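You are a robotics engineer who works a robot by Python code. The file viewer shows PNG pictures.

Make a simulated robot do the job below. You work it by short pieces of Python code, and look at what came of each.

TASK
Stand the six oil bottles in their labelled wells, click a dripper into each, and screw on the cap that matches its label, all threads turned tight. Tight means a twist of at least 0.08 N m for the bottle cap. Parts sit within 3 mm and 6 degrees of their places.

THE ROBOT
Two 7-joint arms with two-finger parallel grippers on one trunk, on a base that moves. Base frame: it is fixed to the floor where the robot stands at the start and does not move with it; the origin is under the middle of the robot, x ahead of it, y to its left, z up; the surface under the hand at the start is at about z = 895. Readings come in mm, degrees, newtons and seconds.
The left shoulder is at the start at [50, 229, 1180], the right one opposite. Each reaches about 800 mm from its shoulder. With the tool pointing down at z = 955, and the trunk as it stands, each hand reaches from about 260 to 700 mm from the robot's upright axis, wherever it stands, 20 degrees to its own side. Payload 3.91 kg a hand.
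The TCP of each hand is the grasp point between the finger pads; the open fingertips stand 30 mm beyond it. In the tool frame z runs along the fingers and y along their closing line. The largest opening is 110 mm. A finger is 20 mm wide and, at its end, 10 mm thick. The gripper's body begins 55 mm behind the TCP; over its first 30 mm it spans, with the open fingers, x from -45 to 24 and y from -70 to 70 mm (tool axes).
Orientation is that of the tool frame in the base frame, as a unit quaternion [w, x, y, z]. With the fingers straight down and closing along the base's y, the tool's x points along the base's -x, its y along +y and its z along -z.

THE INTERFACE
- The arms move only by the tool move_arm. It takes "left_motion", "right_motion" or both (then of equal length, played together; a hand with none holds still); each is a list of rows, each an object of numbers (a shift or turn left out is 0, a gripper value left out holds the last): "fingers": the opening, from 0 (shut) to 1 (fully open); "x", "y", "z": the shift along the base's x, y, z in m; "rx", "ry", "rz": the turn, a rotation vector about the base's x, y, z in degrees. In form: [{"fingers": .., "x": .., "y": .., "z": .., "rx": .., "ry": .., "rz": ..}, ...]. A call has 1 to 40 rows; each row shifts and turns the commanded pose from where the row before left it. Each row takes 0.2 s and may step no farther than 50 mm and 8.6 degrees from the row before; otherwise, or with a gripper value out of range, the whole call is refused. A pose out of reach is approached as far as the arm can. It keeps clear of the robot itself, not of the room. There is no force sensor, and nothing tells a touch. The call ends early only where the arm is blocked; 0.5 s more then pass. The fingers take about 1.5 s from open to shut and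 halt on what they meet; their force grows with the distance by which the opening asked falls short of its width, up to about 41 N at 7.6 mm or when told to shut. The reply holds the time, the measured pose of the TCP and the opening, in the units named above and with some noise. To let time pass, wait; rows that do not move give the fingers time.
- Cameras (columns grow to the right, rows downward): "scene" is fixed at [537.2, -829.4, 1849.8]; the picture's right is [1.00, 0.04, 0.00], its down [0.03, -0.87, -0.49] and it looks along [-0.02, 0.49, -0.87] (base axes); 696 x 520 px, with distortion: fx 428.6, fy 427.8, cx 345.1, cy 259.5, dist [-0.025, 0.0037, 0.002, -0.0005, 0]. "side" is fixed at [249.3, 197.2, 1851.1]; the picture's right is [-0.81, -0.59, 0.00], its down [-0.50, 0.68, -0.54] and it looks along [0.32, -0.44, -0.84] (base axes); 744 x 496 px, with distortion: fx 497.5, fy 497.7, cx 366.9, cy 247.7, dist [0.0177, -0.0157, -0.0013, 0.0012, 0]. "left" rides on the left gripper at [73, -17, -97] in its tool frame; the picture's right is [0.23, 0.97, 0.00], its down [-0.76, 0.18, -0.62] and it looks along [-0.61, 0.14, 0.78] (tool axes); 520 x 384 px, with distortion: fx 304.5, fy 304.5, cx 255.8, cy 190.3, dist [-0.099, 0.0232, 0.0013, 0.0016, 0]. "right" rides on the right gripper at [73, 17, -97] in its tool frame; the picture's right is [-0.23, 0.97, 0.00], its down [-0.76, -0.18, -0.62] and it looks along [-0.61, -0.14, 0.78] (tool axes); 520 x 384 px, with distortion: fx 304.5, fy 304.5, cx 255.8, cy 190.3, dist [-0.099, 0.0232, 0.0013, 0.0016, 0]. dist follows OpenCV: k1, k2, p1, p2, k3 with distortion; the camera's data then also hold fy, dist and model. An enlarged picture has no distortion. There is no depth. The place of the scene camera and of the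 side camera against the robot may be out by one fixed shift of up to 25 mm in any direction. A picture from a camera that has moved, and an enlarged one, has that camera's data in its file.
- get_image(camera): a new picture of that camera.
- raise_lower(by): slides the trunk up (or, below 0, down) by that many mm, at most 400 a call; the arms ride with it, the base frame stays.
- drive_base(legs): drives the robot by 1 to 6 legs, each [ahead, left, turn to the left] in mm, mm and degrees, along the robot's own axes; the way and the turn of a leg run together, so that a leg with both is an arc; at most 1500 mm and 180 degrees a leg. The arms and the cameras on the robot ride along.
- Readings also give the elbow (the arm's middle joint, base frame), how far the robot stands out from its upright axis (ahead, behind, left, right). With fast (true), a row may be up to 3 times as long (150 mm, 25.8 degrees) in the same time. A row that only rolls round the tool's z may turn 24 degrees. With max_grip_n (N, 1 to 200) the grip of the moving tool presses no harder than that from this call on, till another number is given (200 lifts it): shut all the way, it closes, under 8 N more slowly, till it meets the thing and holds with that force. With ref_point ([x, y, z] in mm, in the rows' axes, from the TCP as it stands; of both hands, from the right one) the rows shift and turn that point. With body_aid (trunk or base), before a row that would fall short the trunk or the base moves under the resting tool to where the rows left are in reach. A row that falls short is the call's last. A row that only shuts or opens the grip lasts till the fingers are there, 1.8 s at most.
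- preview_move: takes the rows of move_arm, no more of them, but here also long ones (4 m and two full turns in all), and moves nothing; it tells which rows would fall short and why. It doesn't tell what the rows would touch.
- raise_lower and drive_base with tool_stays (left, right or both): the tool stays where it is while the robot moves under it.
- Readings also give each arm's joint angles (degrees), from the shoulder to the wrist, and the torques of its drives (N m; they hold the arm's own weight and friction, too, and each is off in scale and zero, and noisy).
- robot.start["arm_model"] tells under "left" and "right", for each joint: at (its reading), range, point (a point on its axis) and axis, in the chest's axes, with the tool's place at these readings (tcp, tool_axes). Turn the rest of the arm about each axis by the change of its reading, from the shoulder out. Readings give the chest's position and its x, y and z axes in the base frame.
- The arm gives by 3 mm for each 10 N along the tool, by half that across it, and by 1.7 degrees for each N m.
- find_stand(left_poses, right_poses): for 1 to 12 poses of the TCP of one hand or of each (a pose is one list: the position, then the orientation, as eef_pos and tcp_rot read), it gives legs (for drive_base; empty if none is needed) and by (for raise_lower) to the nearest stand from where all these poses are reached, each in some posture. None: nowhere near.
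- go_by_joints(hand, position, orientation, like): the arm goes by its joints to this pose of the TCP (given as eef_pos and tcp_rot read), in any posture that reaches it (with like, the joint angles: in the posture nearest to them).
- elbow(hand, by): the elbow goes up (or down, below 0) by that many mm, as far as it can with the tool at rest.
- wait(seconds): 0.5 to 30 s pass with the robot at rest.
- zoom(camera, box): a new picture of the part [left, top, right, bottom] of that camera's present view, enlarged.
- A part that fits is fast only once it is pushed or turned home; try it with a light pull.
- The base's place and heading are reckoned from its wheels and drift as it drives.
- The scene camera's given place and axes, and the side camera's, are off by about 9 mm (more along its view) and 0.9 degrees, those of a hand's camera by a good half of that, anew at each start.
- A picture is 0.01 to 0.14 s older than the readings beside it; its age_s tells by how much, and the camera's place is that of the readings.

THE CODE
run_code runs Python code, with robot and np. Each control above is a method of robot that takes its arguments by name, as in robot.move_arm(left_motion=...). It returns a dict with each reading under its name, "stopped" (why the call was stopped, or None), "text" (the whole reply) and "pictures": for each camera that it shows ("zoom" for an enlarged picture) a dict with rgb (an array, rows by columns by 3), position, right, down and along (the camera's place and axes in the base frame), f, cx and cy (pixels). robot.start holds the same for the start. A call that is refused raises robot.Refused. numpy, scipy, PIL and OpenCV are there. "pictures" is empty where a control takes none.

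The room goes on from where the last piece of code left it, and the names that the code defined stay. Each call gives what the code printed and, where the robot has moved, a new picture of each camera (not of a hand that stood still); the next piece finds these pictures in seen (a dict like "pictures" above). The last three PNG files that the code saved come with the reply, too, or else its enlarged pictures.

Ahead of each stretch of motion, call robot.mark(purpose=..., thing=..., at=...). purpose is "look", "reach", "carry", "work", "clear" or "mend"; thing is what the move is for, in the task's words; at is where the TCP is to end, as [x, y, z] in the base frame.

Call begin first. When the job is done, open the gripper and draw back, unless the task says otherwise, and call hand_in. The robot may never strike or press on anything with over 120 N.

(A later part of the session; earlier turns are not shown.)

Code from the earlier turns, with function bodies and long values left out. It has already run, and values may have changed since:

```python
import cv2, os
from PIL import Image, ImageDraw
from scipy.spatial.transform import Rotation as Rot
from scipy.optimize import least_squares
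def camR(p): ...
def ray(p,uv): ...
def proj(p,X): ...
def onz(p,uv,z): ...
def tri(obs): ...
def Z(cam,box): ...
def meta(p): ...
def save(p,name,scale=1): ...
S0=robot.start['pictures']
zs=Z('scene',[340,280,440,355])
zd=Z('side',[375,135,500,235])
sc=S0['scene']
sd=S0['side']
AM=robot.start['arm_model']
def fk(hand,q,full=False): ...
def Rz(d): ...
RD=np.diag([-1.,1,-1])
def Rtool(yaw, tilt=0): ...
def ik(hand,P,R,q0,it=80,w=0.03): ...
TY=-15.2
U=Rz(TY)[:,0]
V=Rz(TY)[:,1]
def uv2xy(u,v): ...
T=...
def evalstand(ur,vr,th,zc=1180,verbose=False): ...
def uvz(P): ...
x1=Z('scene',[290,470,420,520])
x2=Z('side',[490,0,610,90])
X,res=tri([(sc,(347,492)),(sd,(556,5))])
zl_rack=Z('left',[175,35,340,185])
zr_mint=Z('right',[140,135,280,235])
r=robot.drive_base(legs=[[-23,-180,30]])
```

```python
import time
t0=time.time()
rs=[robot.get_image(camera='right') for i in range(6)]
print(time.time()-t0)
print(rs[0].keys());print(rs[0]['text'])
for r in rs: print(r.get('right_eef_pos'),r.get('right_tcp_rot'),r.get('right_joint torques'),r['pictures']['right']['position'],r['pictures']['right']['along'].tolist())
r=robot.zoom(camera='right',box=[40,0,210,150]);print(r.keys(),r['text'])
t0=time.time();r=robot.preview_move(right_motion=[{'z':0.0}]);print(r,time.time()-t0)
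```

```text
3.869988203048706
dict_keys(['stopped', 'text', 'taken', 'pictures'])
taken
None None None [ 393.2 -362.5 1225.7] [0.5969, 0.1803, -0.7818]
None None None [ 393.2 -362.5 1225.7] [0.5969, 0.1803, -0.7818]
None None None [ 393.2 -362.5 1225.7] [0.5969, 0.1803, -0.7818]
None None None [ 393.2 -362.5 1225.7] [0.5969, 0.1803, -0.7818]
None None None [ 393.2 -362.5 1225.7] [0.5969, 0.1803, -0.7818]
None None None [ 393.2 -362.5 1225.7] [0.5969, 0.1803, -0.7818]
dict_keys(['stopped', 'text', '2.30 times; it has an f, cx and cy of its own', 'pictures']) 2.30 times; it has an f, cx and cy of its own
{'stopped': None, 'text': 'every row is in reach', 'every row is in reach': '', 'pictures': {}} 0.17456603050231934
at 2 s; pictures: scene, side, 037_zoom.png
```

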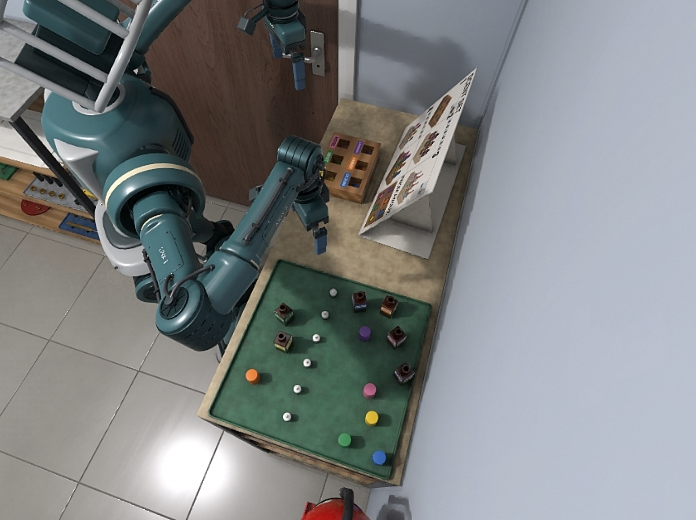

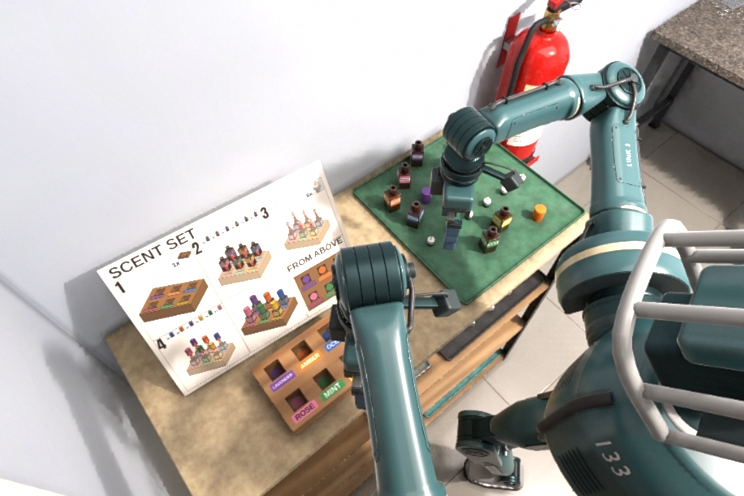

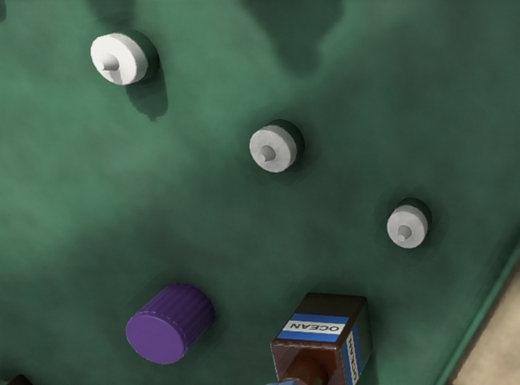

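```python
PICS={}
def reg(name,cam,p,shot=None):
    PICS[name]=dict(cam=cam,p=p,shot=shot); return p
reg('sc_a','scene',zs);reg('sd_a','side',zd);reg('L0','left',zl_rack,'L0');reg('R0','right',zr_mint,'R0')
reg('R1a','right',r['pictures']['zoom'],'R1')
reg('sc_rack','scene',Z('scene',[295,122,405,210]))
reg('sd_rack','side',Z('side',[240,310,400,440]))
reg('L1','left',Z('left',[95,0,275,180]),'L1')
reg('R1b','right',Z('right',[0,100,170,220]),'R1')
reg('R1c','right',Z('right',[400,85,520,205]),'R1')
reg('sc_b','scene',Z('scene',[245,280,355,362]))
reg('sc_c','scene',Z('scene',[238,352,338,427]))
reg('sc_d','scene',Z('scene',[325,355,435,475]))
reg('sd_b','side',Z('side',[415,160,560,265]))
def montage(names,out,cols=2):
    ims=[Image.fromarray(np.asarray(PICS[n]['p']['rgb'] if isinstance(n,str) else n).astype(np.uint8)) for n in names]
    w=max(i.width for i in ims);h=max(i.height for i in ims);rows=(len(ims)+cols-1)//cols
    M=Image.new('RGB',(w*cols,h*rows))
    for k,i in enumerate(ims): M.paste(i,((k%cols)*w,(k//cols)*h))
    M.save(out)
save(PICS['sd_rack']['p'],'a.png');save(PICS['L1']['p'],'b.png');save(PICS['R1b']['p'],'c.png')
```

```text
Traceback (most recent call last):
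  File "code13", line 6, in <module>
    reg('R1a','right',r['pictures']['zoom'],'R1')
                      ~~~~~~~~~~~~~^^^^^^^^
KeyError: 'zoom'
at 2 s; pictures: none, as the robot has not moved
```

```python
reg('R1a','right',Z('right',[40,0,210,150]),'R1')
reg('sc_rack','scene',Z('scene',[295,122,405,210]))
reg('sd_rack','side',Z('side',[240,310,400,440]))
reg('L1','left',Z('left',[95,0,275,180]),'L1')
reg('R1b','right',Z('right',[0,100,170,220]),'R1')
reg('R1c','right',Z('right',[400,85,520,205]),'R1')
reg('sc_b','scene',Z('scene',[245,280,355,362]))
reg('sc_c','scene',Z('scene',[238,352,338,427]))
reg('sc_d','scene',Z('scene',[325,355,435,475]))
reg('sd_b','side',Z('side',[415,160,560,265]))
def montage(names,out,cols=2):
    ims=[Image.fromarray(np.asarray(PICS[n]['p']['rgb'] if isinstance(n,str) else n).astype(np.uint8)) for n in names]
    w=max(i.width for i in ims);h=max(i.height for i in ims);rows=(len(ims)+cols-1)//cols
    M=Image.new('RGB',(w*cols,h*rows))
    for k,i in enumerate(ims): M.paste(i,((k%cols)*w,(k//cols)*h))
    M.save(out)
save(PICS['sd_rack']['p'],'a.png');save(PICS['L1']['p'],'b.png');save(PICS['R1b']['p'],'c.png')
```

```text
at 2 s; pictures: a.png, b.png, c.png
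```

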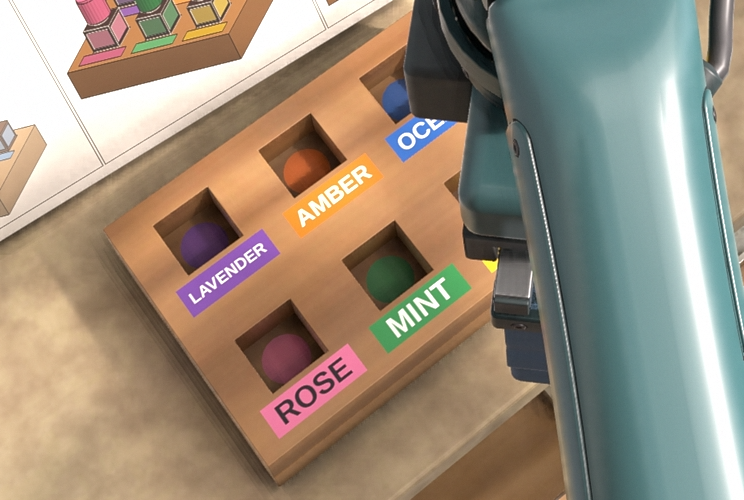

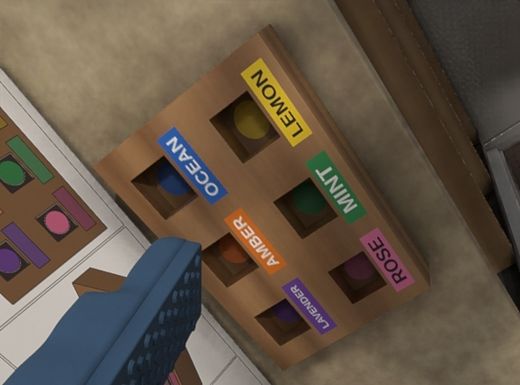

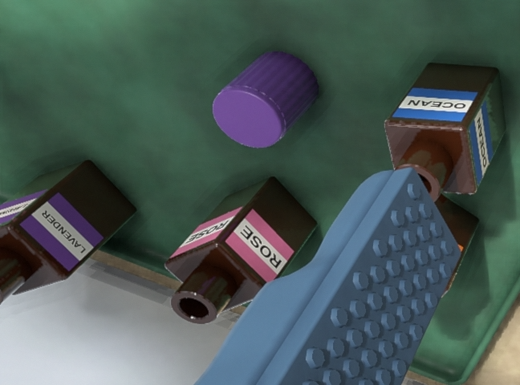

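```python
x1=Z('right',[137,45,223,109]);x2=Z('side',[420,190,520,260]);x3=Z('right',[50,100,170,190])
save(x1,'a.png',1.6);save(x2,'b.png',1.5);save(x3,'c.png',1.6)
```

```text
at 2 s; pictures: a.png, b.png, c.png
```

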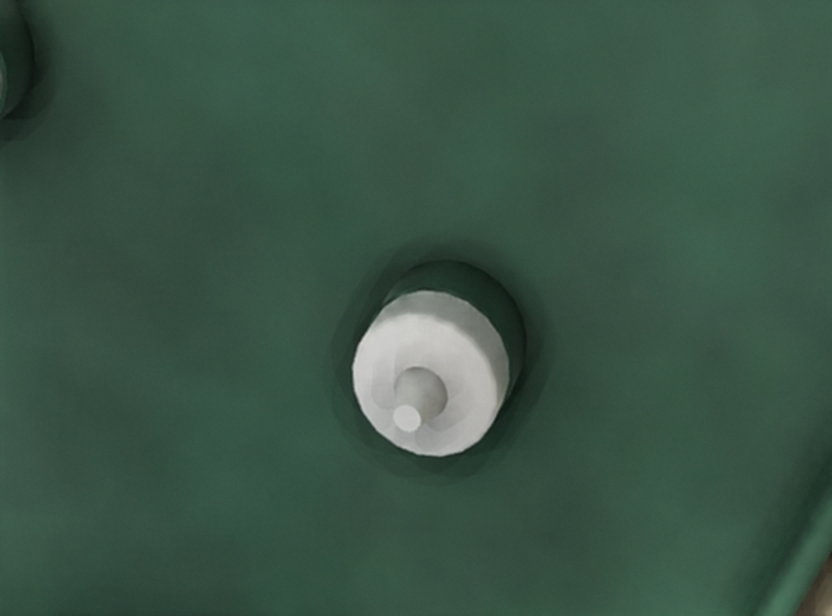

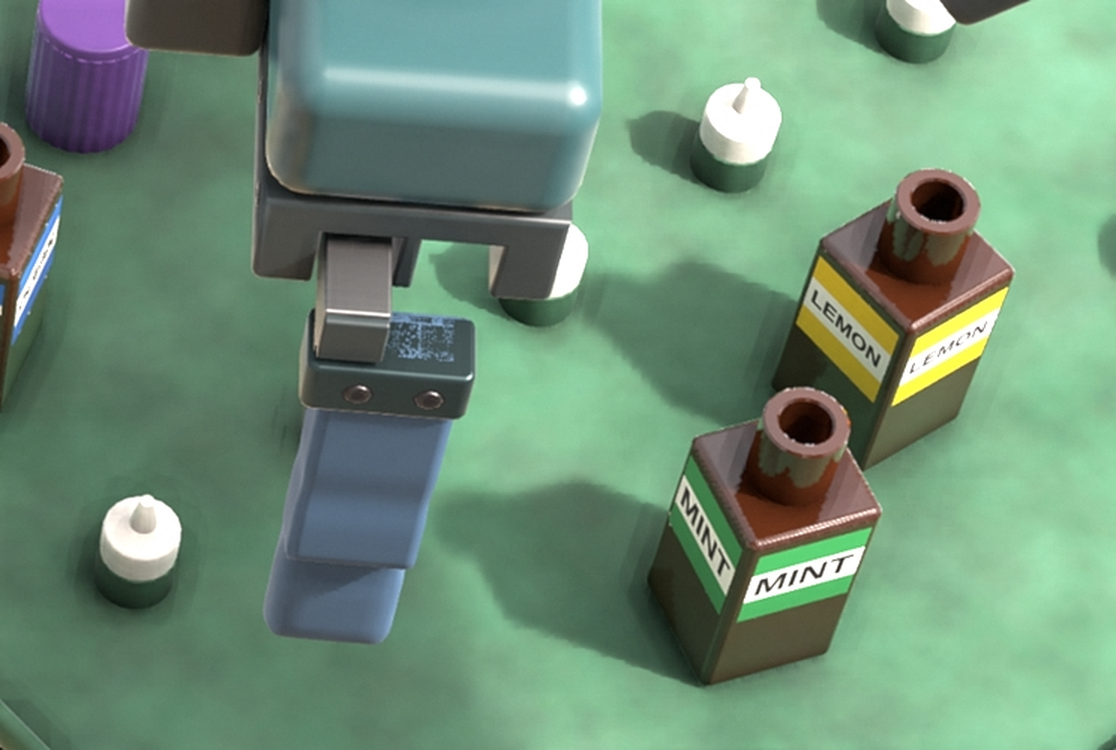

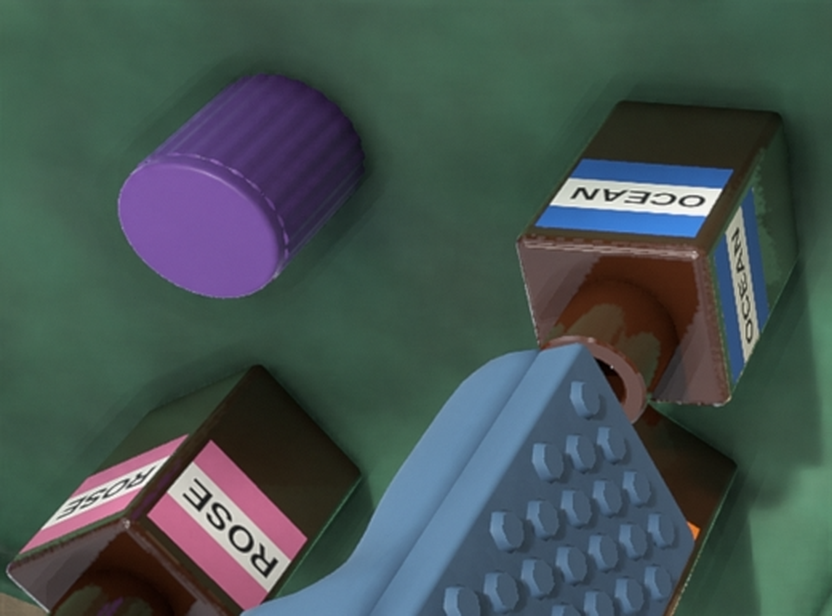

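```python
reg('sc_rack0','scene',Z('scene',[290,120,410,215]))
reg('sc_m0','scene',Z('scene',[230,280,350,370]))
reg('sc_e0','scene',Z('scene',[330,355,440,475]))
reg('sc_f0','scene',Z('scene',[240,355,340,430]))
def ctr(c):
    c=np.c_[np.array(c,float),np.ones(4)];x=np.cross(np.cross(c[0],c[2]),np.cross(c[1],c[3]));return x[:2]/x[2]
OBS=[]
def ob(pic,**kw):
    for k,v in kw.items(): OBS.append((k,pic,ctr(v) if len(v)==4 else np.array(v,float)))
ob('sc_a',n_ocean=(141,101),n_amber=(350,131),n_rose=(406,353),c_lavender=(175,346))
ob('sd_a',n_lavender=(276,37),n_rose=(210,150),n_amber=(149,263),n_ocean=(265,345),c_lavender=(320,280),c_rose=(434,108),c_lemon=(482,38),c_mint=(620,32),n_lemon=(711,368),n_mint=(650,470),d2=(439,441),d3=(534,376),d4=(625,314),d5=(713,254))
ob('R1a',d3=(105,66),d2=(264,158),d1=(402,238),c_lavender=(155,337))
ob('R1b',c_lavender=(250,116),n_rose=(194,306))
ob('sd_rack',w_lavender=[(208,187),(243,235),(188,274),(153,225)],w_amber=[(311,113),(347,160),(295,198),(260,151)],w_mint=[(395,221),(433,269),(380,309),(343,260)],w_rose=[(291,299),(328,350),(272,391),(235,340)])
ob('L1',w_lemon=[(247,92),(279,139),(243,163),(210,118)],w_ocean=[(166,156),(198,199),(164,221),(131,180)],w_mint=[(310,180),(339,220),(304,240),(275,200)],w_rose=[(361,252),(385,285),(352,304),(329,270)],w_lavender=[(287,298),(310,328),(279,346),(255,317)])
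ob('sc_rack0',w_lemon=[(222,274),(278,288),(262,337),(201,322)],w_ocean=[(353,307),(413,322),(396,371),(335,356)],w_amber=[(388,217),(447,232),(432,278),(371,263)],w_lavender=[(421,134),(479,148),(463,191),(405,177)],w_mint=[(256,186),(313,200),(297,245),(239,230)],w_rose=[(293,102),(350,116),(333,159),(275,146)])
ob('sc_m0',n_mint=(305,158),n_lemon=(298,321),d1=(597,59),d2=(549,189),d3=(498,324),d4=(446,466))
ob('sc_e0',n_lavender=(437,56),c_rose=(282,147),c_lemon=(291,265),c_mint=(175,362),c_ocean=(322,439))
ob('sc_f0',c_amber=(85,138),d4=(463,44),d5=(397,226),d6=(324,419))
NAMES=['ocean','amber','lavender','lemon','mint','rose']
def corr(p,cam,c6,s6=None):
    # c6: camera-frame shift (mm) and turn (deg); s6: world-frame shift/turn of this shot
    Rc=camR(p);u_,_,v_=np.linalg.svd(Rc);Rc=u_@v_
    pos=np.array(p['position'],float)+Rc.T@c6[:3]
    Rn=Rc.T@Rot.from_rotvec(np.radians(c6[3:])).as_matrix()
    if s6 is not None:
        pos=pos+s6[:3];Rn=Rot.from_rotvec(np.radians(s6[3:])).as_matrix()@Rn
    q=dict(p);q.update(position=pos,right=Rn[:,0],down=Rn[:,1],along=Rn[:,2]);return q
keys=sorted(set(o[0] for o in OBS));CAMS=['scene','side','left','right']
def grp(k): return 'n' if k[0]=='n' else k[0]
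z0={'n':970,'c':937,'d':928,'w':935}
def unpack(x):
    C={c:x[6*i:6*i+6] for i,c in enumerate(CAMS)};zz=dict(zip('ncdw',x[24:28]))
    return C,{k:np.r_[x[28+2*i:30+2*i],zz[grp(k)]] for i,k in enumerate(keys)}
x0=np.r_[np.zeros(24),[z0[k] for k in 'ncdw']]
for k in keys:
    o=[o for o in OBS if o[0]==k and PICS[o[1]]['cam']=='scene'][0];x0=np.r_[x0,onz(PICS[o[1]]['p'],o[2],z0[grp(k)])[0,:2]]
sig=np.r_[[14,14,16,.6,.6,.6]*2,[3,3,4,.35,.35,.35]*2]
def f(x):
    C,P=unpack(x);pc={n:corr(v['p'],v['cam'],C[v['cam']]) for n,v in PICS.items()}
    return np.r_[np.concatenate([(proj(pc[pic],P[k])[0]-uv)/1.2 for k,pic,uv in OBS]),x[:24]/sig]
s=least_squares(f,x0);C0,P0=unpack(s.x)
print(np.sqrt(np.mean(s.fun**2)));print(C0)
cov=np.linalg.inv(s.jac.T@s.jac);print(np.sqrt(np.diag(cov))[:32])
for k in keys:print(k,P0[k],uvz(P0[k])[0])
```

```text
0.5757462048710169
{'scene': array([ 22.27,  -3.41, -11.02,  -0.82,   0.1 ,  -0.33]), 'side': array([-8.9 ,  2.84,  3.08,  0.51,  0.03,  0.34]), 'left': array([-1.23, -0.56, -2.83,  0.04, -0.22,  0.21]), 'right': array([ 1.87, -1.19,  0.92,  0.19,  0.41,  0.04])}
[6.69 5.8  9.06 0.25 0.32 0.25 5.2  4.37 8.25 0.18 0.23 0.22 2.65 2.6  3.31 0.3  0.31 0.28 2.65 2.57 3.24 0.28 0.3  0.27 4.9  5.24 5.32 5.34 3.19 4.91 3.78
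 3.98]
c_amber [ 352.32 -616.23  926.11] [ 501.56 -502.3   926.11]
c_lavender [ 595.28 -505.32  926.11] [ 706.94 -331.57  926.11]
c_lemon [ 613.73 -691.65  926.11] [ 773.6  -506.54  926.11]
c_mint [ 558.85 -737.36  926.11] [ 732.63 -565.04  926.11]
c_ocean [ 628.81 -767.86  926.11] [ 808.14 -576.13  926.11]
c_rose [ 608.7  -635.51  926.11] [ 754.03 -453.68  926.11]
d1 [ 518.41 -403.81  917.81] [ 606.15 -253.76  917.81]
d2 [ 502.02 -462.5   917.81] [ 605.72 -314.7   917.81]
d3 [ 485.41 -520.81  917.81] [ 604.98 -375.32  917.81]
d4 [ 468.65 -579.12  917.81] [ 604.09 -435.99  917.81]
d5 [ 452.24 -637.7   917.81] [ 603.62 -496.82  917.81]
d6 [ 435.49 -695.99  917.81] [ 602.74 -557.46  917.81]
n_amber [ 651.14 -440.25  961.83] [ 743.79 -254.13  961.83]
n_lavender [ 682.54 -597.02  961.83] [ 815.2  -397.18  961.83]
n_lemon [ 412.54 -537.39  961.83] [ 539.   -410.43  961.83]
n_mint [ 407.95 -471.1   961.83] [ 517.2  -347.66  961.83]
n_ocean [ 581.73 -431.95  961.83] [ 674.63 -264.31  961.83]
n_rose [ 668.06 -515.9   961.83] [ 779.95 -322.69  961.83]
w_amber [577.14 -19.49 928.83] [562.06 132.51 928.83]
w_lavender [593.52  40.54 928.83] [562.13 194.74 928.83]
w_lemon [491.58 -61.09 928.83] [490.4   69.93 928.83]
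w_mint [506.85  -0.38 928.83] [489.21 132.52 928.83]
w_ocean [561.13 -79.99 928.83] [562.47  69.93 928.83]
w_rose [523.5   59.52 928.83] [489.58 194.7  928.83]
at 2 s; pictures: 054_zoom.png, 055_zoom.png, 056_zoom.png
```

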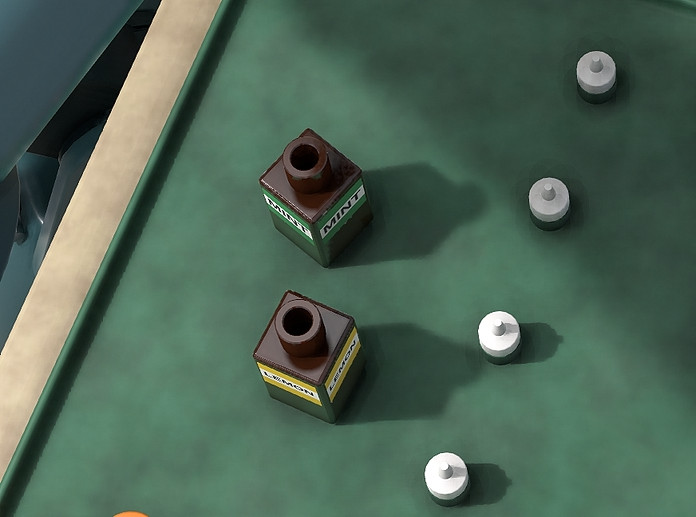

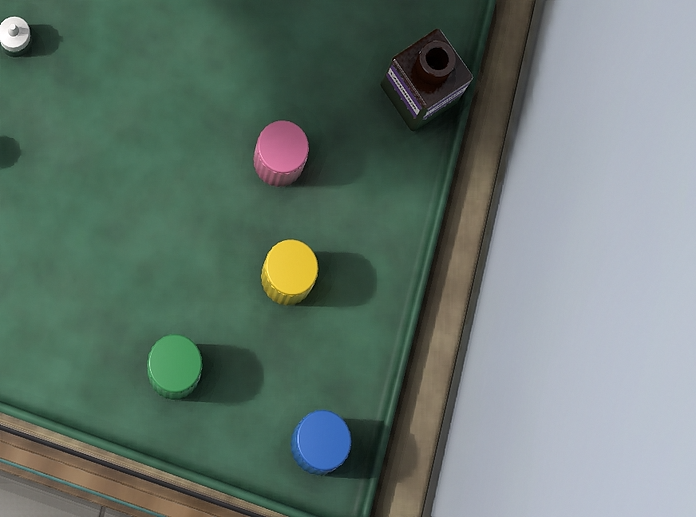

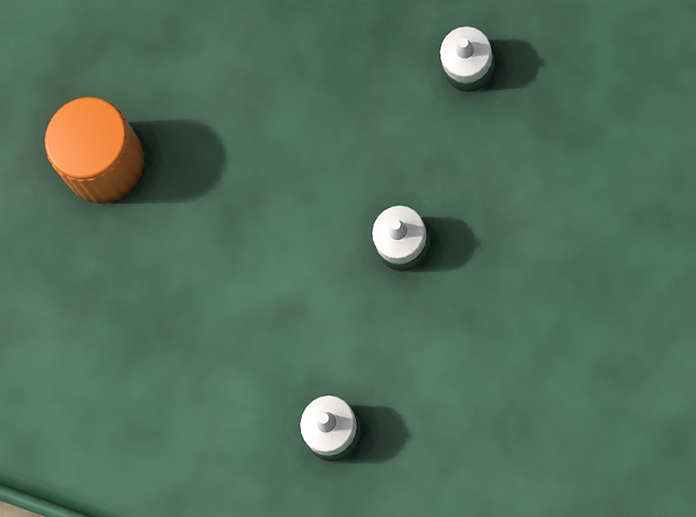

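```python
reg('sd_fR','side',x2)
x1=reg('sc_fR','scene',Z('scene',[270,185,380,267]));x3=reg('sc_fL','scene',Z('scene',[240,15,350,97]))
f1=reg('R1f1','right',Z('right',[10,130,190,290]),'R1');f2=reg('R1f2','right',Z('right',[345,80,515,230]),'R1')
montage(['sc_fR','sc_fL'],'a.png');save(f1,'b.png',2);save(f2,'c.png',2)
```

```text
at 2 s; pictures: a.png, b.png, c.png
```

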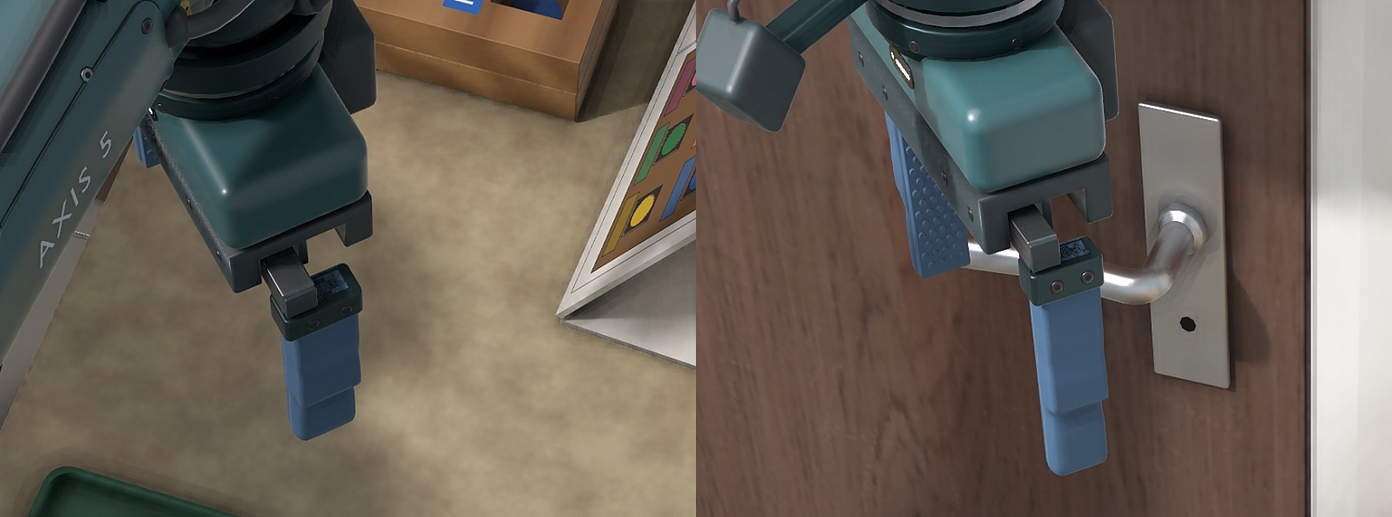

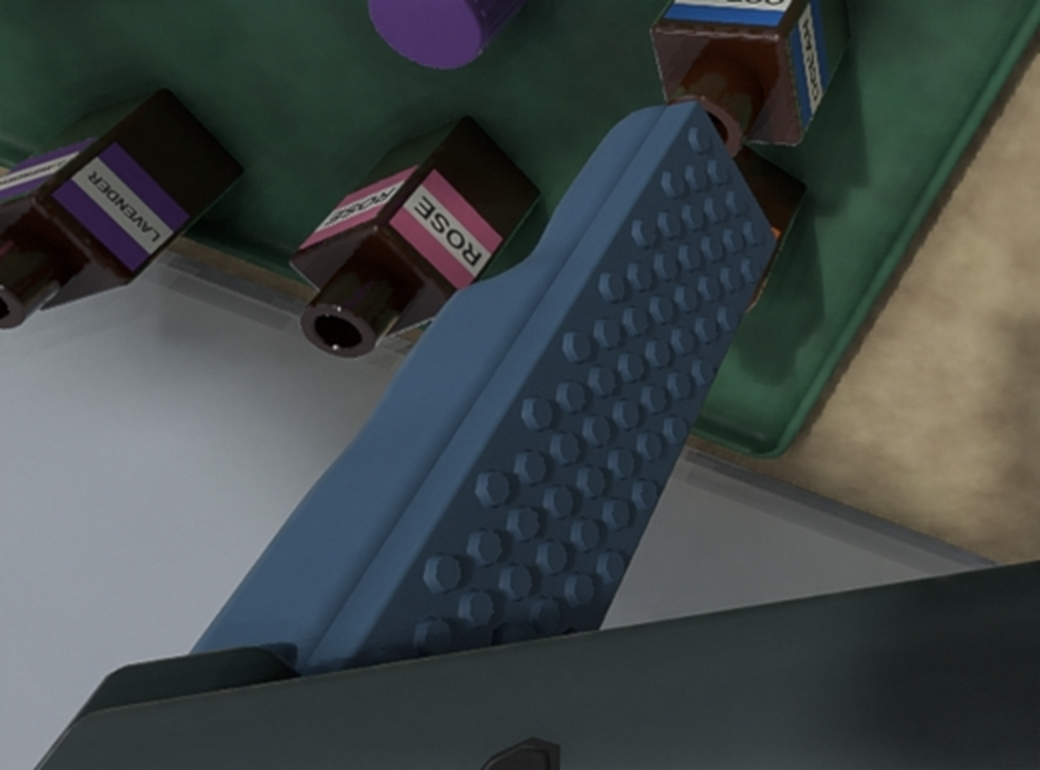

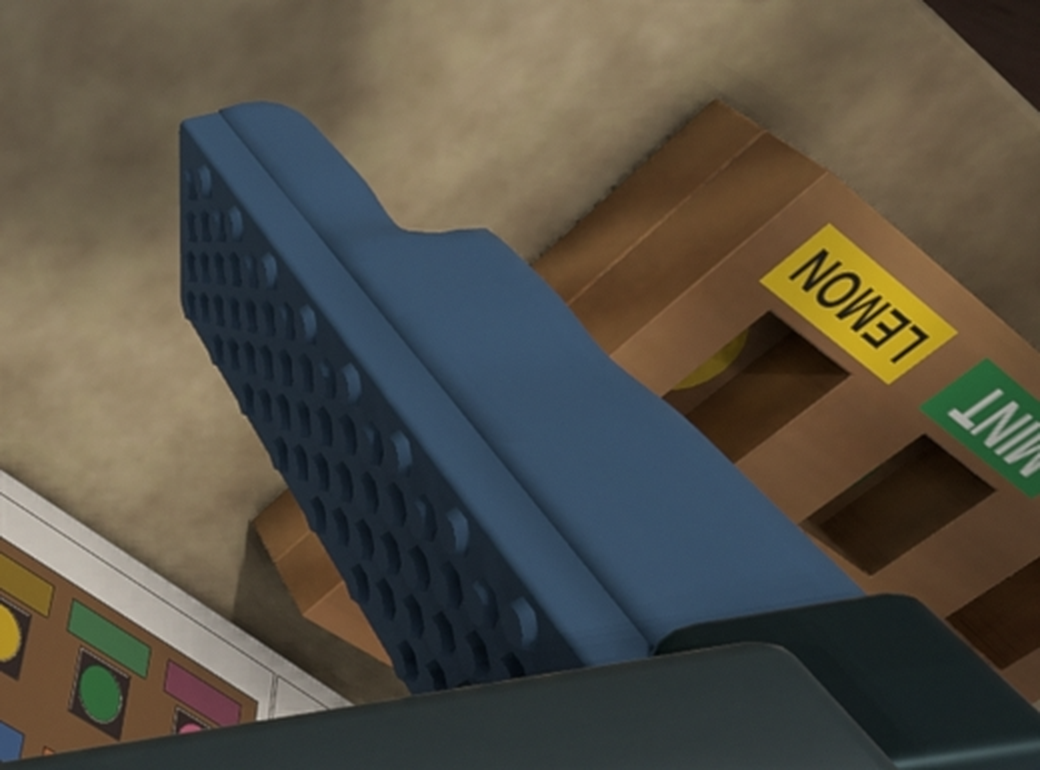

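```python
LIB=r'''
def q2R(q): return Rot.from_quat([q[1],q[2],q[3],q[0]]).as_matrix()
def orth(R):
    u_,_,v_=np.linalg.svd(R);return u_@v_
def rv(d):
    d=np.radians(np.asarray(d,float));t=np.sqrt(d@d)
    if t<1e-12: return np.eye(3)
    k=d/t;K=np.array([[0,-k[2],k[1]],[k[2],0,-k[0]],[-k[1],k[0],0]])
    return np.eye(3)+np.sin(t)*K+(1-np.cos(t))*K@K
def addpar(n,v,s,force=False):
    if n in PAR and not force: return
    v=np.atleast_1d(np.array(v,float));PAR[n]=v.copy();PRI[n]=(v.copy(),np.broadcast_to(np.array(s,float),v.shape).copy())
def toolpose(shot,P=None):
    P=P or PAR;s=SHOT[shot];d=P['s_'+shot]
    return s['p']+d[:3],rv(d[3:])@s['R']
def mount(hand,P=None):
    P=P or PAR;c=P['cam_'+hand];t,R=MOUNT[hand]
    return t+R@c[:3],R@rv(c[3:])
def campose(name,P=None):
    P=P or PAR;v=PICS[name];cam=v['cam']
    if cam in('scene','side'):
        t,R=FIX[cam];c=P['cam_'+cam];return t+R@c[:3],R@rv(c[3:])
    p,R=toolpose(v['shot'],P);t,M=mount(cam,P)
    return p+R@t,R@M
def cpic(name,P=None):
    t,R=campose(name,P);q=dict(PICS[name]['p']);q.update(position=t,right=R[:,0],down=R[:,1],along=R[:,2]);return q
def camdeps(name):
    v=PICS[name];return ['cam_'+v['cam']]+(['s_'+v['shot']] if v['shot'] else [])
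def addshot(name,hand,pic,opening=None,sig=(.35,.35,.35,.05,.05,.05)):
    Rc=orth(camR(pic).T);t,M=MOUNT[hand];R=Rc@M.T
    SHOT[name]=dict(hand=hand,R=R,p=np.array(pic['position'])-R@t,open=opening);addpar('s_'+name,np.zeros(6),sig,True)
def solve(blocks,free=None,it=6,verbose=False,cov=False):
    blocks=list(blocks)
    names=[n for n in PAR if (free is None or n in free) and any(n in b['deps'] for b in blocks)]
    off={};k=0
    for n in names: off[n]=k;k+=len(PAR[n])
    for _ in range(it):
        H=np.zeros((k,k));g=np.zeros(k);tot=0;cnt=0
        for n in names:
            m,s=PRI[n];i=np.arange(off[n],off[n]+len(m));H[i,i]+=1/s**2;g[i]+=(PAR[n]-m)/s**2
        for b in blocks:
            deps=[d for d in dict.fromkeys(b['deps']) if d in off]
            if not deps: continue
            r=b['f'](PAR);J=[];idx=[]
            for d in deps:
                for j in range(len(PAR[d])):
                    o=PAR[d][j];PAR[d][j]=o+1e-3;J.append((b['f'](PAR)-r)/1e-3);PAR[d][j]=o;idx.append(off[d]+j)
            J=np.array(J).T;w=b['w']/(1+(r/b.get('c',2.))**2)
            H[np.ix_(idx,idx)]+=J.T@(J*w[:,None]);g[idx]+=J.T@(w*r);b['r']=r;tot+=(w*r*r).sum();cnt+=len(r)
        dx=-np.linalg.solve(H,g)
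        for n in names: PAR[n]+=dx[off[n]:off[n]+len(PAR[n])]
        if verbose: print('chi',round(tot,1),cnt,np.abs(dx).max().round(3))
        if np.abs(dx).max()<0.01: break
    C=np.sqrt(np.diag(np.linalg.inv(H)))
    return {n:C[off[n]:off[n]+len(PAR[n])] for n in names}
def ptblock(key,pic,uv,fn,deps,s=1.2):
    uv=np.array(uv,float)
    BL[key]=dict(deps=camdeps(pic)+deps,f=lambda P:(proj(cpic(pic,P),fn(P))[0]-uv),w=np.ones(2)/s**2,c=4*s)
def toolpt(shot,fn):
    def g(P):
        p,R=toolpose(shot,P);return p+R@np.array(fn(P),float)
    return g
'''
open('lib1.py','w').write(LIB);PAR={};PRI={};SHOT={};BL={};exec(LIB)
FIX={c:(np.array(S0[c]['position'],float),orth(camR(S0[c]).T)) for c in('scene','side')}
RD1={'left':([398.3,3.5,1246.2],[0.001,-0.259,0.966,0.0]),'right':([464.0,-340.3,1127.4],[0.0,-0.259,0.966,-0.001])}
MS={'left':[],'right':[]}
for h in MS:
    for pos,q,pic in [(robot.start[h+'_eef_pos'],robot.start[h+'_tcp_rot'],S0[h]),(*RD1[h],seen[h] if h in seen else PICS['L1' if h=='left' else 'R1a']['p'])]:
        R=q2R(q);t=R.T@(np.array(pic['position'])-np.array(pos));M=R.T@orth(camR(pic).T);MS[h].append((t,M));print(h,t,M.T.round(4).tolist())
print(robot.start['right_tcp_rot'],robot.start['right_eef_pos'])
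```

```text
left [ 73.8 -18.1 -96.4] [[0.2268, 0.9739, 0.0012], [-0.762, 0.1783, -0.6226], [-0.6066, 0.1403, 0.7826]]
left [ 74.19 -18.64 -97.73] [[0.2275, 0.9738, -0.001], [-0.7634, 0.1777, -0.621], [-0.6045, 0.1421, 0.7838]]
right [ 73.1  17.9 -98.3] [[-0.228, 0.9737, 0.0004], [-0.7603, -0.1778, -0.6247], [-0.6082, -0.1427, 0.7808]]
right [ 72.46  16.01 -98.29] [[-0.228, 0.9737, -0.0015], [-0.761, -0.1792, -0.6236], [-0.6074, -0.141, 0.7818]]
[0.0, 0.0, 1.0, 0.0] [300.2, -360.8, 1127.4]
at 2 s; pictures: none, as the robot has not moved
```

```python
def mk(sg):
    al=np.array([-0.6067,-0.1420*sg,0.7822]);al/=np.linalg.norm(al);ri=np.array([-0.2279*sg,0.9737,0]);ri-=al*(al@ri);ri/=np.linalg.norm(ri)
    return np.array([73.0,17.1*sg,-97.4]),np.c_[ri,np.cross(al,ri),al]
MOUNT={'right':mk(1),'left':mk(-1)};print(MOUNT['right'][1].T.round(4))
def addshot(name,hand,pic,pos=None,quat=None,opening=None,sig=(.35,.35,.35,.06,.06,.06)):
    Rc=orth(camR(pic).T);t,M=MOUNT[hand];R=Rc@M.T;p=np.array(pic['position'])-R@t;raw=(p.copy(),R.copy())
    if pos is not None:
        R=orth(R+q2R(quat));p=(np.array(pic['position'])-R@t+np.array(pos))/2
    SHOT[name]=dict(hand=hand,R=R,p=p,open=opening,raw=raw,rd=(pos,quat));addpar('s_'+name,np.zeros(6),sig,True)
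addshot('L1','left',PICS['L1']['p'],*RD1['left'],110.1);addshot('R1','right',PICS['R1a']['p'],*RD1['right'],110.1)
for c in('scene','side'): addpar('cam_'+c,np.zeros(6),[15,15,17,.6,.6,.6])
for c in('left','right'): addpar('cam_'+c,np.zeros(6),[3,3,4,.35,.35,.35])
for c in C0: PAR['cam_'+c][:]=C0[c]
for g in 'ncdw': addpar('z_'+g,P0[[k for k in keys if grp(k)==g][0]][2],50)
for k in keys: addpar('p_'+k,P0[k][:2],100)
for k,pic,uv in OBS:
    ptblock(('pt',k,pic),pic,uv,(lambda P,k=k:np.r_[P['p_'+k],P['z_'+grp(k)]]),['p_'+k,'z_'+grp(k)])
addpar('pad',[10,0.5,30],[.3,.4,.3]);addpar('tipo',[9.5,29.5],[.7,.5]);addpar('screw',[6,12,-35],[3,10,15])
def tp(key,pic,shot,uv,fn,deps,s=1.5): ptblock(('tp',pic,key),pic,uv,toolpt(shot,fn),deps+['s_'+shot],s)
def padc(sx,sy,op): return lambda P:(sx*P['pad'][0],sy*(op/2+P['pad'][1]),P['pad'][2])
tp('a','R1f1','R1',(697/2-.25,100/2-.25),padc(1,-1,110.1),['pad']);tp('b','R1f1','R1',(776/2-.25,238/2-.25),padc(-1,-1,110.1),['pad'])
tp('a','R1f2','R1',(179/2-.25,121/2-.25),padc(1,1,110.1),['pad']);tp('b','R1f2','R1',(180/2-.25,307/2-.25),padc(-1,1,110.1),['pad'])
tipo=lambda sy,op:(lambda P:(0,sy*(op/2+P['tipo'][0]),P['tipo'][1]))
scr=lambda sx,sy,op:(lambda P:(sx*P['screw'][0],sy*(op/2+P['screw'][1]),P['screw'][2]))
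tp('t','sc_fR','R1',(326,431),tipo(-1,110.1),['tipo'],2);tp('t','sc_fL','L1',(383,469),tipo(-1,110.1),['tipo'],2);tp('t','sd_fR','R1',(327/1.5,640/1.5),tipo(1,110.1),['tipo'],2)
tp('i','sc_fL','L1',(248.5,271),padc(0,1,110.1),['pad'],2)
tp('s1','sc_fL','L1',(361,287),scr(1,-1,110.1),['screw']);tp('s2','sc_fL','L1',(392,277),scr(-1,-1,110.1),['screw'])
tp('s1','sc_fR','R1',(314,324),scr(1,-1,110.1),['screw']);tp('s2','sc_fR','R1',(344,312),scr(-1,-1,110.1),['screw'])
tp('s1','sd_fR','R1',(428/1.5,399/1.5),scr(1,1,110.1),['screw']);tp('s2','sd_fR','R1',(357/1.5,393/1.5),scr(-1,1,110.1),['screw'])
SD=solve(BL.values(),it=10,verbose=True)
for n in PAR: print(n,PAR[n],SD[n], uvz(np.r_[PAR[n],0])[0,:2] if n[:2]=='p_' else '')
for k,b in BL.items():
    if np.abs(b['r']).max()>1.5: print(k,b['r'])
```

```text
[[-0.23  0.97 -0.  ]
 [-0.76 -0.18 -0.62]
 [-0.61 -0.14  0.78]]
chi 330.0 136 15.209
chi 56.3 136 2.035
chi 45.2 136 0.375
chi 44.5 136 0.096
chi 44.3 136 0.047
chi 44.2 136 0.026
chi 44.1 136 0.014
chi 44.1 136 0.008
s_L1 [ 0.18 -0.05 -0.01 -0.    0.01  0.  ] [0.34 0.35 0.35 0.06 0.06 0.06] 
s_R1 [-0.2   0.04  0.01 -0.01  0.    0.02] [0.34 0.35 0.35 0.06 0.06 0.06] 
cam_scene [15.83 -8.73 -4.87 -0.8   0.47 -0.77] [3.23 3.18 3.16 0.2  0.2  0.09] 
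cam_side [-6.02 -4.95  6.71  0.25 -0.16  0.15] [1.79 2.52 4.07 0.15 0.12 0.11] 
cam_left [-2.49  0.08 -5.14  0.01 -0.3   0.04] [2.12 2.15 2.69 0.26 0.26 0.27] 
cam_right [ 3.69  2.71  0.43 -0.06  0.34 -0.1 ] [0.67 0.56 0.95 0.19 0.22 0.13] 
z_n [969.54] [1.42] 
z_c [933.41] [1.73] 
z_d [925.61] [1.66] 
z_w [937.39] [2.4] 
p_c_amber [ 356.1 -611.4] [0.95 1.42] [ 503.95 -496.64]
p_c_lavender [ 595.8  -500.95] [1.1  1.09] [ 706.3  -327.21]
p_c_lemon [ 614.62 -684.57] [1.31 1.71] [ 772.61 -499.47]
p_c_mint [ 560.51 -730.03] [1.19 1.88] [ 732.3  -557.53]
p_c_ocean [ 629.84 -759.98] [1.45 2.06] [ 807.06 -568.25]
p_c_rose [ 609.45 -629.11] [1.25 1.52] [ 753.08 -447.31]
p_d1 [ 519.37 -400.61] [0.88 0.86] [ 606.23 -250.42]
p_d2 [ 503.36 -458.68] [0.82 0.95] [ 606.01 -310.66]
p_d3 [ 487.16 -516.27] [0.81 1.13] [ 605.48 -370.48]
p_d4 [ 470.81 -574.16] [0.82 1.28] [ 604.88 -430.63]
p_d5 [ 454.83 -632.1 ] [0.87 1.49] [ 604.64 -490.74]
p_d6 [ 438.54 -689.8 ] [0.95 1.71] [ 604.06 -550.69]
p_n_amber [ 650.53 -435.88] [1.2  0.93] [ 742.06 -250.07]
p_n_lavender [ 682.07 -590.57] [1.41 1.36] [ 813.05 -391.08]
p_n_lemon [ 415.05 -533.37] [0.75 1.13] [ 540.37 -405.89]
p_n_mint [ 410.29 -467.98] [0.7  0.96] [ 518.63 -344.04]
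p_n_ocean [ 581.84 -428.17] [0.96 0.88] [ 673.75 -260.64]
p_n_rose [ 667.43 -510.76] [1.27 1.08] [ 777.99 -317.9 ]
p_w_amber [576.01 -20.48] [1.32 1.39] [561.23 131.26]
p_w_lavender [592.02  38.94] [1.42 1.62] [561.1 192.8]
p_w_lemon [491.56 -62.08] [1.09 1.33] [490.64  68.97]
p_w_mint [506.42  -2.05] [1.09 1.39] [489.24 130.8 ]
p_w_ocean [560.32 -80.34] [1.23 1.34] [561.78  69.38]
p_w_rose [522.71  57.28] [1.19 1.65] [489.4  192.32]
pad [ 9.74  0.79 29.94] [0.16 0.33 0.29] 
tipo [10.29 29.81] [0.61 0.47] 
screw [  5.32  18.   -49.82] [0.17 1.3  1.3 ] 
('pt', 'c_lavender', 'sc_a') [-1.61  4.4 ]
('pt', 'c_lavender', 'R1a') [2.47 0.97]
('tp', 'R1f1', 'a') [ 0.05 -1.94]
('tp', 'sc_fL', 't') [1.55 0.37]
('tp', 'sd_fR', 't') [-1.07 -2.77]
('tp', 'sc_fL', 's2') [-1.82  0.11]
at 2 s; pictures: none, as the robot has not moved
```

```python
zw=PAR['z_w'][0]
p=cpic('sc_rack0')
for nm,c in dict(lemon=[(222,274),(278,288),(262,337),(201,322)],ocean=[(353,307),(413,322),(396,371),(335,356)],rose=[(293,102),(350,116),(333,159),(275,146)],outer=[(260,69),(515,127),(411,407),(138,337)],lablemon=[(184,252),(217,260),(190,331),(157,323)],laboc=[(320,286),(353,294),(327,367),(293,358)]).items():
    X=uvz(onz(p,c,zw));print(nm,X[:,:2].ravel(),np.linalg.norm(X-np.roll(X,1,0),axis=1))
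def height(p,xy,uv):
    v=ray(p,uv)[0];o=p['position'];t=((np.array(xy)-o[:2])@v[:2])/(v[:2]@v[:2]);return (o+t*v)
X=onz(p,(411,407),zw)[0];print('rack mid/bottom',height(p,X[:2],(410,434)),height(p,X[:2],(409,457)))
# bottle mint in sd_fR (1.5x picks)
p=cpic('sd_fR');zn=PAR['z_n'][0]
e=onz(p,np.array([(762,422),(849,422),(779,422),(833,422)])/1.5,zn);print('neck',np.linalg.norm(e[0]-e[1]),np.linalg.norm(e[2]-e[3]))
for z in (950,952,954,956):
    X=onz(p,np.array([(693,437),(751,545),(882,513)])/1.5,z);print(z,(X[0]+X[2])/2,np.linalg.norm(X[0]-X[1]),np.linalg.norm(X[2]-X[1]),np.degrees(np.arctan2(*(X[2]-X[1])[1::-1])))
print(PAR['p_n_mint'])
X=onz(p,np.array([(751,545)])/1.5,953)[0];print('bottom',height(p,X[:2],np.array((707,684))/1.5))
X=onz(p,np.array([(754,545)])/1.5,953)[0]
for uv in [(757,557),(750,578),(744,604),(738,622)]:print(height(p,X[:2],np.array(uv)/1.5))
d1=PAR['p_d1'];
for uv in [(147,500),(144,525)]:print('d1',height(p,d1,np.array(uv)/1.5))
e=onz(p,np.array([(101,527),(182,527)])/1.5,917);print('flange',np.linalg.norm(e[0]-e[1]))
p=cpic('sc_f0');e=onz(p,[(45,138),(126,138)],PAR['z_c'][0]);print('cap',np.linalg.norm(e[0]-e[1]))
```

```text
lemon [475.24  84.54 505.3   84.85 507.52  52.31 475.24  51.71] [32.83 30.06 32.62 32.28]
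ocean [545.3   85.1  577.01  85.42 577.82  52.96 546.04  52.38] [32.72 31.71 32.46 31.78]
rose [473.04 208.77 505.07 208.83 505.63 176.89 473.7  175.88] [32.89 32.03 31.94 31.94]
outer [448.65 225.99 591.01 229.18 591.32  33.92 448.32  32.71] [193.28 142.39 195.26 143.01]
lablemon [451.98  92.16 469.81  92.48 471.87  44.53 454.38  44.13] [48.09 17.83 47.99 17.5 ]
laboc [525.24  92.84 542.79  93.15 544.33  44.53 526.44  44.57] [48.28 17.55 48.65 17.88]
rack mid/bottom [ 580.09 -122.33  915.23] [ 580.5  -122.34  895.74]
neck 17.50271010346622 10.863741588505619
950 [ 409.83 -467.74  950.  ] 28.076078604554585 28.757245189729243 -128.07305226328577
952 [ 409.49 -466.27  952.  ] 28.013560338227816 28.693210139146903 -128.07305226328583
954 [ 409.15 -464.79  954.  ] 27.95104207190105 28.629175088564562 -128.07305226328594
956 [ 408.82 -463.32  956.  ] 27.88852380557426 28.565140037982314 -128.07305226328586
[ 410.29 -467.98]
bottom [ 405.88 -446.16  901.46]
[ 405.1  -446.58  949.45]
[ 405.   -446.61  941.84]
[ 404.39 -446.74  932.6 ]
[ 404.3  -446.76  925.91]
d1 [ 518.97 -400.78  926.21]
d1 [ 518.67 -400.91  917.02]
flange 17.064777757577946
cap 25.195147814005587
at 2 s; pictures: none, as the robot has not moved
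```

```python
LIB2=r'''
from scipy.ndimage import map_coordinates, gaussian_filter
WELL={'ocean':(1,-1),'amber':(1,0),'lavender':(1,1),'lemon':(-1,-1),'mint':(-1,0),'rose':(-1,1)}
def line(a,b,t): a=np.array(a,float);b=np.array(b,float);return a+np.outer(t,b-a)
def circ(r,z,ang): return np.c_[r*np.cos(ang),r*np.sin(ang),np.full(len(ang),z)]
# a curve: (name, fn(P,t)->points in the object's frame, t values, weight)
def rack_curves(camo,sel=None):
    out=[];t=np.linspace(.15,.85,9)
    for n,(i,j) in WELL.items():
        for kind in 'wl':
            if sel is not None and (kind+'_'+n) not in sel: continue
            for s in range(4):
                def fn(P,t,i=i,j=j,kind=kind,s=s):
                    pu,pv,w,lo,lu,lv=P['rackd'];c=np.array([i*pu/2,j*pv,0.])
                    if kind=='l': c=c+[-lo,0,0.1];h=np.array([lu,lv,0])
                    else: h=np.array([w,w,0])
                    k=[(-1,-1),(1,-1),(1,1),(-1,1),(-1,-1)]
                    return line(c+h*[*k[s],0],c+h*[*k[s+1],0],t)
                out.append((f'{kind}_{n}{s}',fn,t,1.))
    return out
def bottle_curves(camo,sel=None):
    out=[];ang=np.linspace(0,2*np.pi,24,endpoint=False);t=np.linspace(.08,.92,9)
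    out.append(('ro',lambda P,t:circ(P['botd'][0],0,t),ang,1.));out.append(('ri',lambda P,t:circ(P['botd'][1],0,t),ang,1.))
    for s in range(4):
        R=Rz(90*s);n=R[:,0];d=camo-n*15-[0,0,-30];cs=n@d/np.linalg.norm(d)
        if cs<0.17: continue
        for k in range(4):
            out.append((f'h{s}{k}',lambda P,t,R=R,k=k:line((P['botd'][2],-P['botd'][3],P['botd'][4+k]),(P['botd'][2],P['botd'][3],P['botd'][4+k]),t)@R.T,t,1.))
        for sg in(-1,1):
            out.append((f'v{s}{sg}',lambda P,t,R=R,sg=sg:line((P['botd'][2],sg*P['botd'][3],P['botd'][4]),(P['botd'][2],sg*P['botd'][3],P['botd'][7]),t)@R.T,t,1.))
    return [c for c in out if sel is None or sel(c[0])]
def cyl_sides(camo,rf,z0,z1):
    out=[];a0=np.arctan2(camo[1],camo[0]);D=np.hypot(*camo[:2])
    for sg in(-1,1):
        def fn(P,t,sg=sg):
            r=rf(P);a=a0+sg*np.arccos(min(r/D,1));return line((r*np.cos(a),r*np.sin(a),z0(P)),(r*np.cos(a),r*np.sin(a),z1(P)),t)
        out.append((f's{sg}',fn,np.linspace(.15,.85,7),1.))
    return out
def drip_curves(camo,sel=None):
    a0=np.arctan2(camo[1],camo[0]);h=np.radians(np.linspace(-75,75,15))
    out=[('top',lambda P,t:circ(P['dripd'][0],0,t),a0+np.pi+h,1.),('bot',lambda P,t:circ(P['dripd'][0],-P['dripd'][1],t),a0+h,1.)]
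    if np.hypot(*camo[:2])/abs(camo[2])>0.35: out+=cyl_sides(camo,lambda P:P['dripd'][0],lambda P:0,lambda P:-P['dripd'][1])
    return [c for c in out if sel is None or sel(c[0])]
def cap_curves(camo,sel=None):
    a0=np.arctan2(camo[1],camo[0]);h=np.radians(np.linspace(-80,80,17))
    out=[('top',lambda P,t:circ(P['capd'][2],-0.3,t),a0+np.pi+h,1.),('bot',lambda P,t:circ(P['capd'][0],-P['capd'][1],t),a0+h,.6)]
    if np.hypot(*camo[:2])/abs(camo[2])>0.2: out+=cyl_sides(camo,lambda P:P['capd'][0],lambda P:-2,lambda P:-P['capd'][1])
    return [c for c in out if sel is None or sel(c[0])]
KIND={'rack':(rack_curves,'rackd'),'bot':(bottle_curves,'botd'),'drip':(drip_curves,'dripd'),'cap':(cap_curves,'capd')}
def smooth(pic):
    v=PICS[pic]
    if 'sm' not in v: v['sm']=np.stack([gaussian_filter(np.sqrt(v['p']['rgb'][...,c].astype(np.float32)+4)*16,.8) for c in range(3)])
    return v['sm']
def edgeblock(obj,pic,win=1.0,sel=None,mask=None,minG=3.,sig=.12):
    o=OBJ[obj];cf,dn=KIND[o['kind']];p=cpic(pic);t0,R0=o['pose'](PAR,pic);camo=R0.T@(p['position']-t0)
    sm=smooth(pic);H,W=sm.shape[1:];use=[];Ms=[];Ns=[];Ws=[];sc=p['f']/max((t0-p['position'])@p['along'],30)
    for name,fn,t,wt in cf(camo,sel):
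        X=fn(PAR,t)@R0.T+t0;a=proj(p,X);b=proj(p,fn(PAR,t+1e-3)@R0.T+t0)-a;b/=np.linalg.norm(b,axis=1,keepdims=True);n=np.c_[-b[:,1],b[:,0]]
        w=max(win*sc,1.5);s=np.arange(-w-1,w+1.01,.25);Q=a[:,None,:]+s[None,:,None]*n[:,None,:]
        ok=(Q[...,0].min(1)>2)&(Q[...,0].max(1)<W-3)&(Q[...,1].min(1)>2)&(Q[...,1].max(1)<H-3)
        if mask is not None: ok&=mask(X,a,p)
        if ok.sum()<3: continue
        I=sum(np.stack([map_coordinates(sm[c],[Q[...,1]+k*b[:,1:2],Q[...,0]+k*b[:,0:1]],order=1,mode='nearest') for c in range(3)]) for k in(-1.5,0,1.5))/3
        G=np.sqrt(((I[:,:,4:]-I[:,:,:-4])**2).sum(0));ss=s[2:-2]
        j=(G*np.exp(-.5*(ss/(1.2*w))**2)).argmax(1);ii=np.arange(len(j));ok&=(j>1)&(j<len(ss)-2)&(G[ii,j]>minG)
        pk=[]
        for i_,j_ in enumerate(j):
            lo,hi=max(j_-6,0),min(j_+7,len(ss));g=np.clip(G[i_,lo:hi]-.6*G[i_,j_],0,None)+1e-9;pk.append((g*ss[lo:hi]).sum()/g.sum())
        if ok.sum()<3: continue
        m=a+np.array(pk)[:,None]*n;use.append((fn,t[ok]));Ms.append(m[ok]);Ns.append(n[ok]);Ws.append(np.full(ok.sum(),wt*min(1,3./len(t))))
    key=('e',obj,pic)
    if not use: BL.pop(key,None);return None
    M=np.vstack(Ms);N=np.vstack(Ns);spx=np.hypot(sig*sc,.35)
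    cache={}
    def f(P):
        k=P[dn].tobytes()
        if k not in cache:
            if len(cache)>30: cache.clear()
            cache[k]=np.vstack([fn(P,t) for fn,t in use])
        t,R=o['pose'](P,pic);return ((proj(cpic(pic,P),cache[k]@R.T+t)-M)*N).sum(1)
    BL[key]=dict(deps=camdeps(pic)+o['deps'](pic)+[dn],f=f,w=np.concatenate(Ws)/spx**2,c=1.5*spx,M=M,sc=sc,spec=dict(sel=sel,mask=mask,minG=minG,sig=sig))
    return BL[key]
def draw(pic,objs,out=None,scale=1.5,crop=None):
    p=cpic(pic);im=cv2.resize(np.ascontiguousarray(p['rgb']).astype(np.uint8),None,fx=scale,fy=scale,interpolation=cv2.INTER_CUBIC)
    S=lambda a:((a+.5)*scale-.5)
    for obj in objs:
        o=OBJ[obj];t0,R0=o['pose'](PAR,pic);camo=R0.T@(p['position']-t0)
        for name,fn,t,wt in KIND[o['kind']][0](camo,None):
            a=S(proj(p,fn(PAR,t)@R0.T+t0))
            if np.abs(a).max()<1e4: cv2.polylines(im,[(a*16).astype(np.int32)],False,(0,255,255),1,cv2.LINE_AA,4)
        b=BL.get(('e',obj,pic))
        if b:
            for m in S(b['M']): cv2.circle(im,tuple(int(x) for x in m*16),20,(255,0,0),-1,cv2.LINE_AA,4)
    if out: Image.fromarray(im).save(out)
    return im
def static(name,kind,zpar,yaw=True):
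    pn='o_'+name
    OBJ[name]=dict(kind=kind,deps=lambda pic:[pn,zpar],pose=lambda P,pic:(np.r_[P[pn][:2],P[zpar][0]],rv([0,0,P[pn][2]]) if yaw else np.eye(3)))
def refit(keys,win,free=None,it=4,allblocks=True):
    for k in keys:
        sp=BL[k]['spec'] if k in BL else {}
        edgeblock(k[1],k[2],win,**sp)
    return solve(BL.values() if allblocks else [BL[k] for k in keys if k in BL],free=free,it=it)
def rep(keys):
    for k in keys:
        if k in BL and 'r' in BL[k]: b=BL[k];print(k[1:],len(b['r']),'med mm',round(float(np.median(np.abs(b['r']))/b['sc']),2),end='; ')
    print()
'''
open('lib2.py','w').write(LIB2);OBJ={};exec(LIB2)
addpar('rackd',[72,62,16,28.3,9,24],1.5);addpar('botd',[8.7,5.5,15,13,-20,-27.5,-37,-44],[1,1,1,1,3,3,3,3]);addpar('dripd',[8.5,7.5],[1,2]);addpar('capd',[12.7,34,12.3],[1,3,1])
rc=np.mean([PAR['p_w_'+n] for n in NAMES],0);addpar('o_rack',[*rc,-15.0],[30,30,10]);static('rack','rack','z_w')
# bottle yaws from a top-face edge in the scene pictures
ye={'ocean':('sc_a',(108,167),(191,156)),'amber':('sc_a',(290,173),(361,212)),'rose':('sc_a',(338,370),(394,433)),'mint':('sc_m0',(313,224),(364,173)),'lemon':('sc_m0',(253,355),(323,388)),'lavender':('sc_e0',(391,59),(427,110))}
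for n,(pic,a_,b_) in ye.items():
    X=onz(cpic(pic),[a_,b_],953);yw=(np.degrees(np.arctan2(*(X[1]-X[0])[1::-1]))+45)%90-45;print(n,yw)
    addpar('o_b_'+n,[*PAR['p_n_'+n],yw],[30,30,20]);static('b_'+n,'bot','z_n')
    addpar('o_c_'+n,PAR['p_c_'+n],30);static('c_'+n,'cap','z_c',False)
addpar('z_f',917,20)
for i in range(1,7): addpar(f'o_d{i}',PAR[f'p_d{i}'],30);static(f'd{i}','drip','z_f',False)
ALL=[o for o in OBJ if o!='rack']
draw('sd_a',ALL,'a.png');draw('R1b',ALL,'b.png',2);draw('sc_rack',['rack'],'c.png')
```

```text
ocean 10.911134729963798
amber -28.450213594930727
rose 41.49219294099399
mint -38.56245603447519
lemon -22.426245051819418
lavender 35.61269954024293
at 2 s; pictures: a.png, b.png, c.png
```

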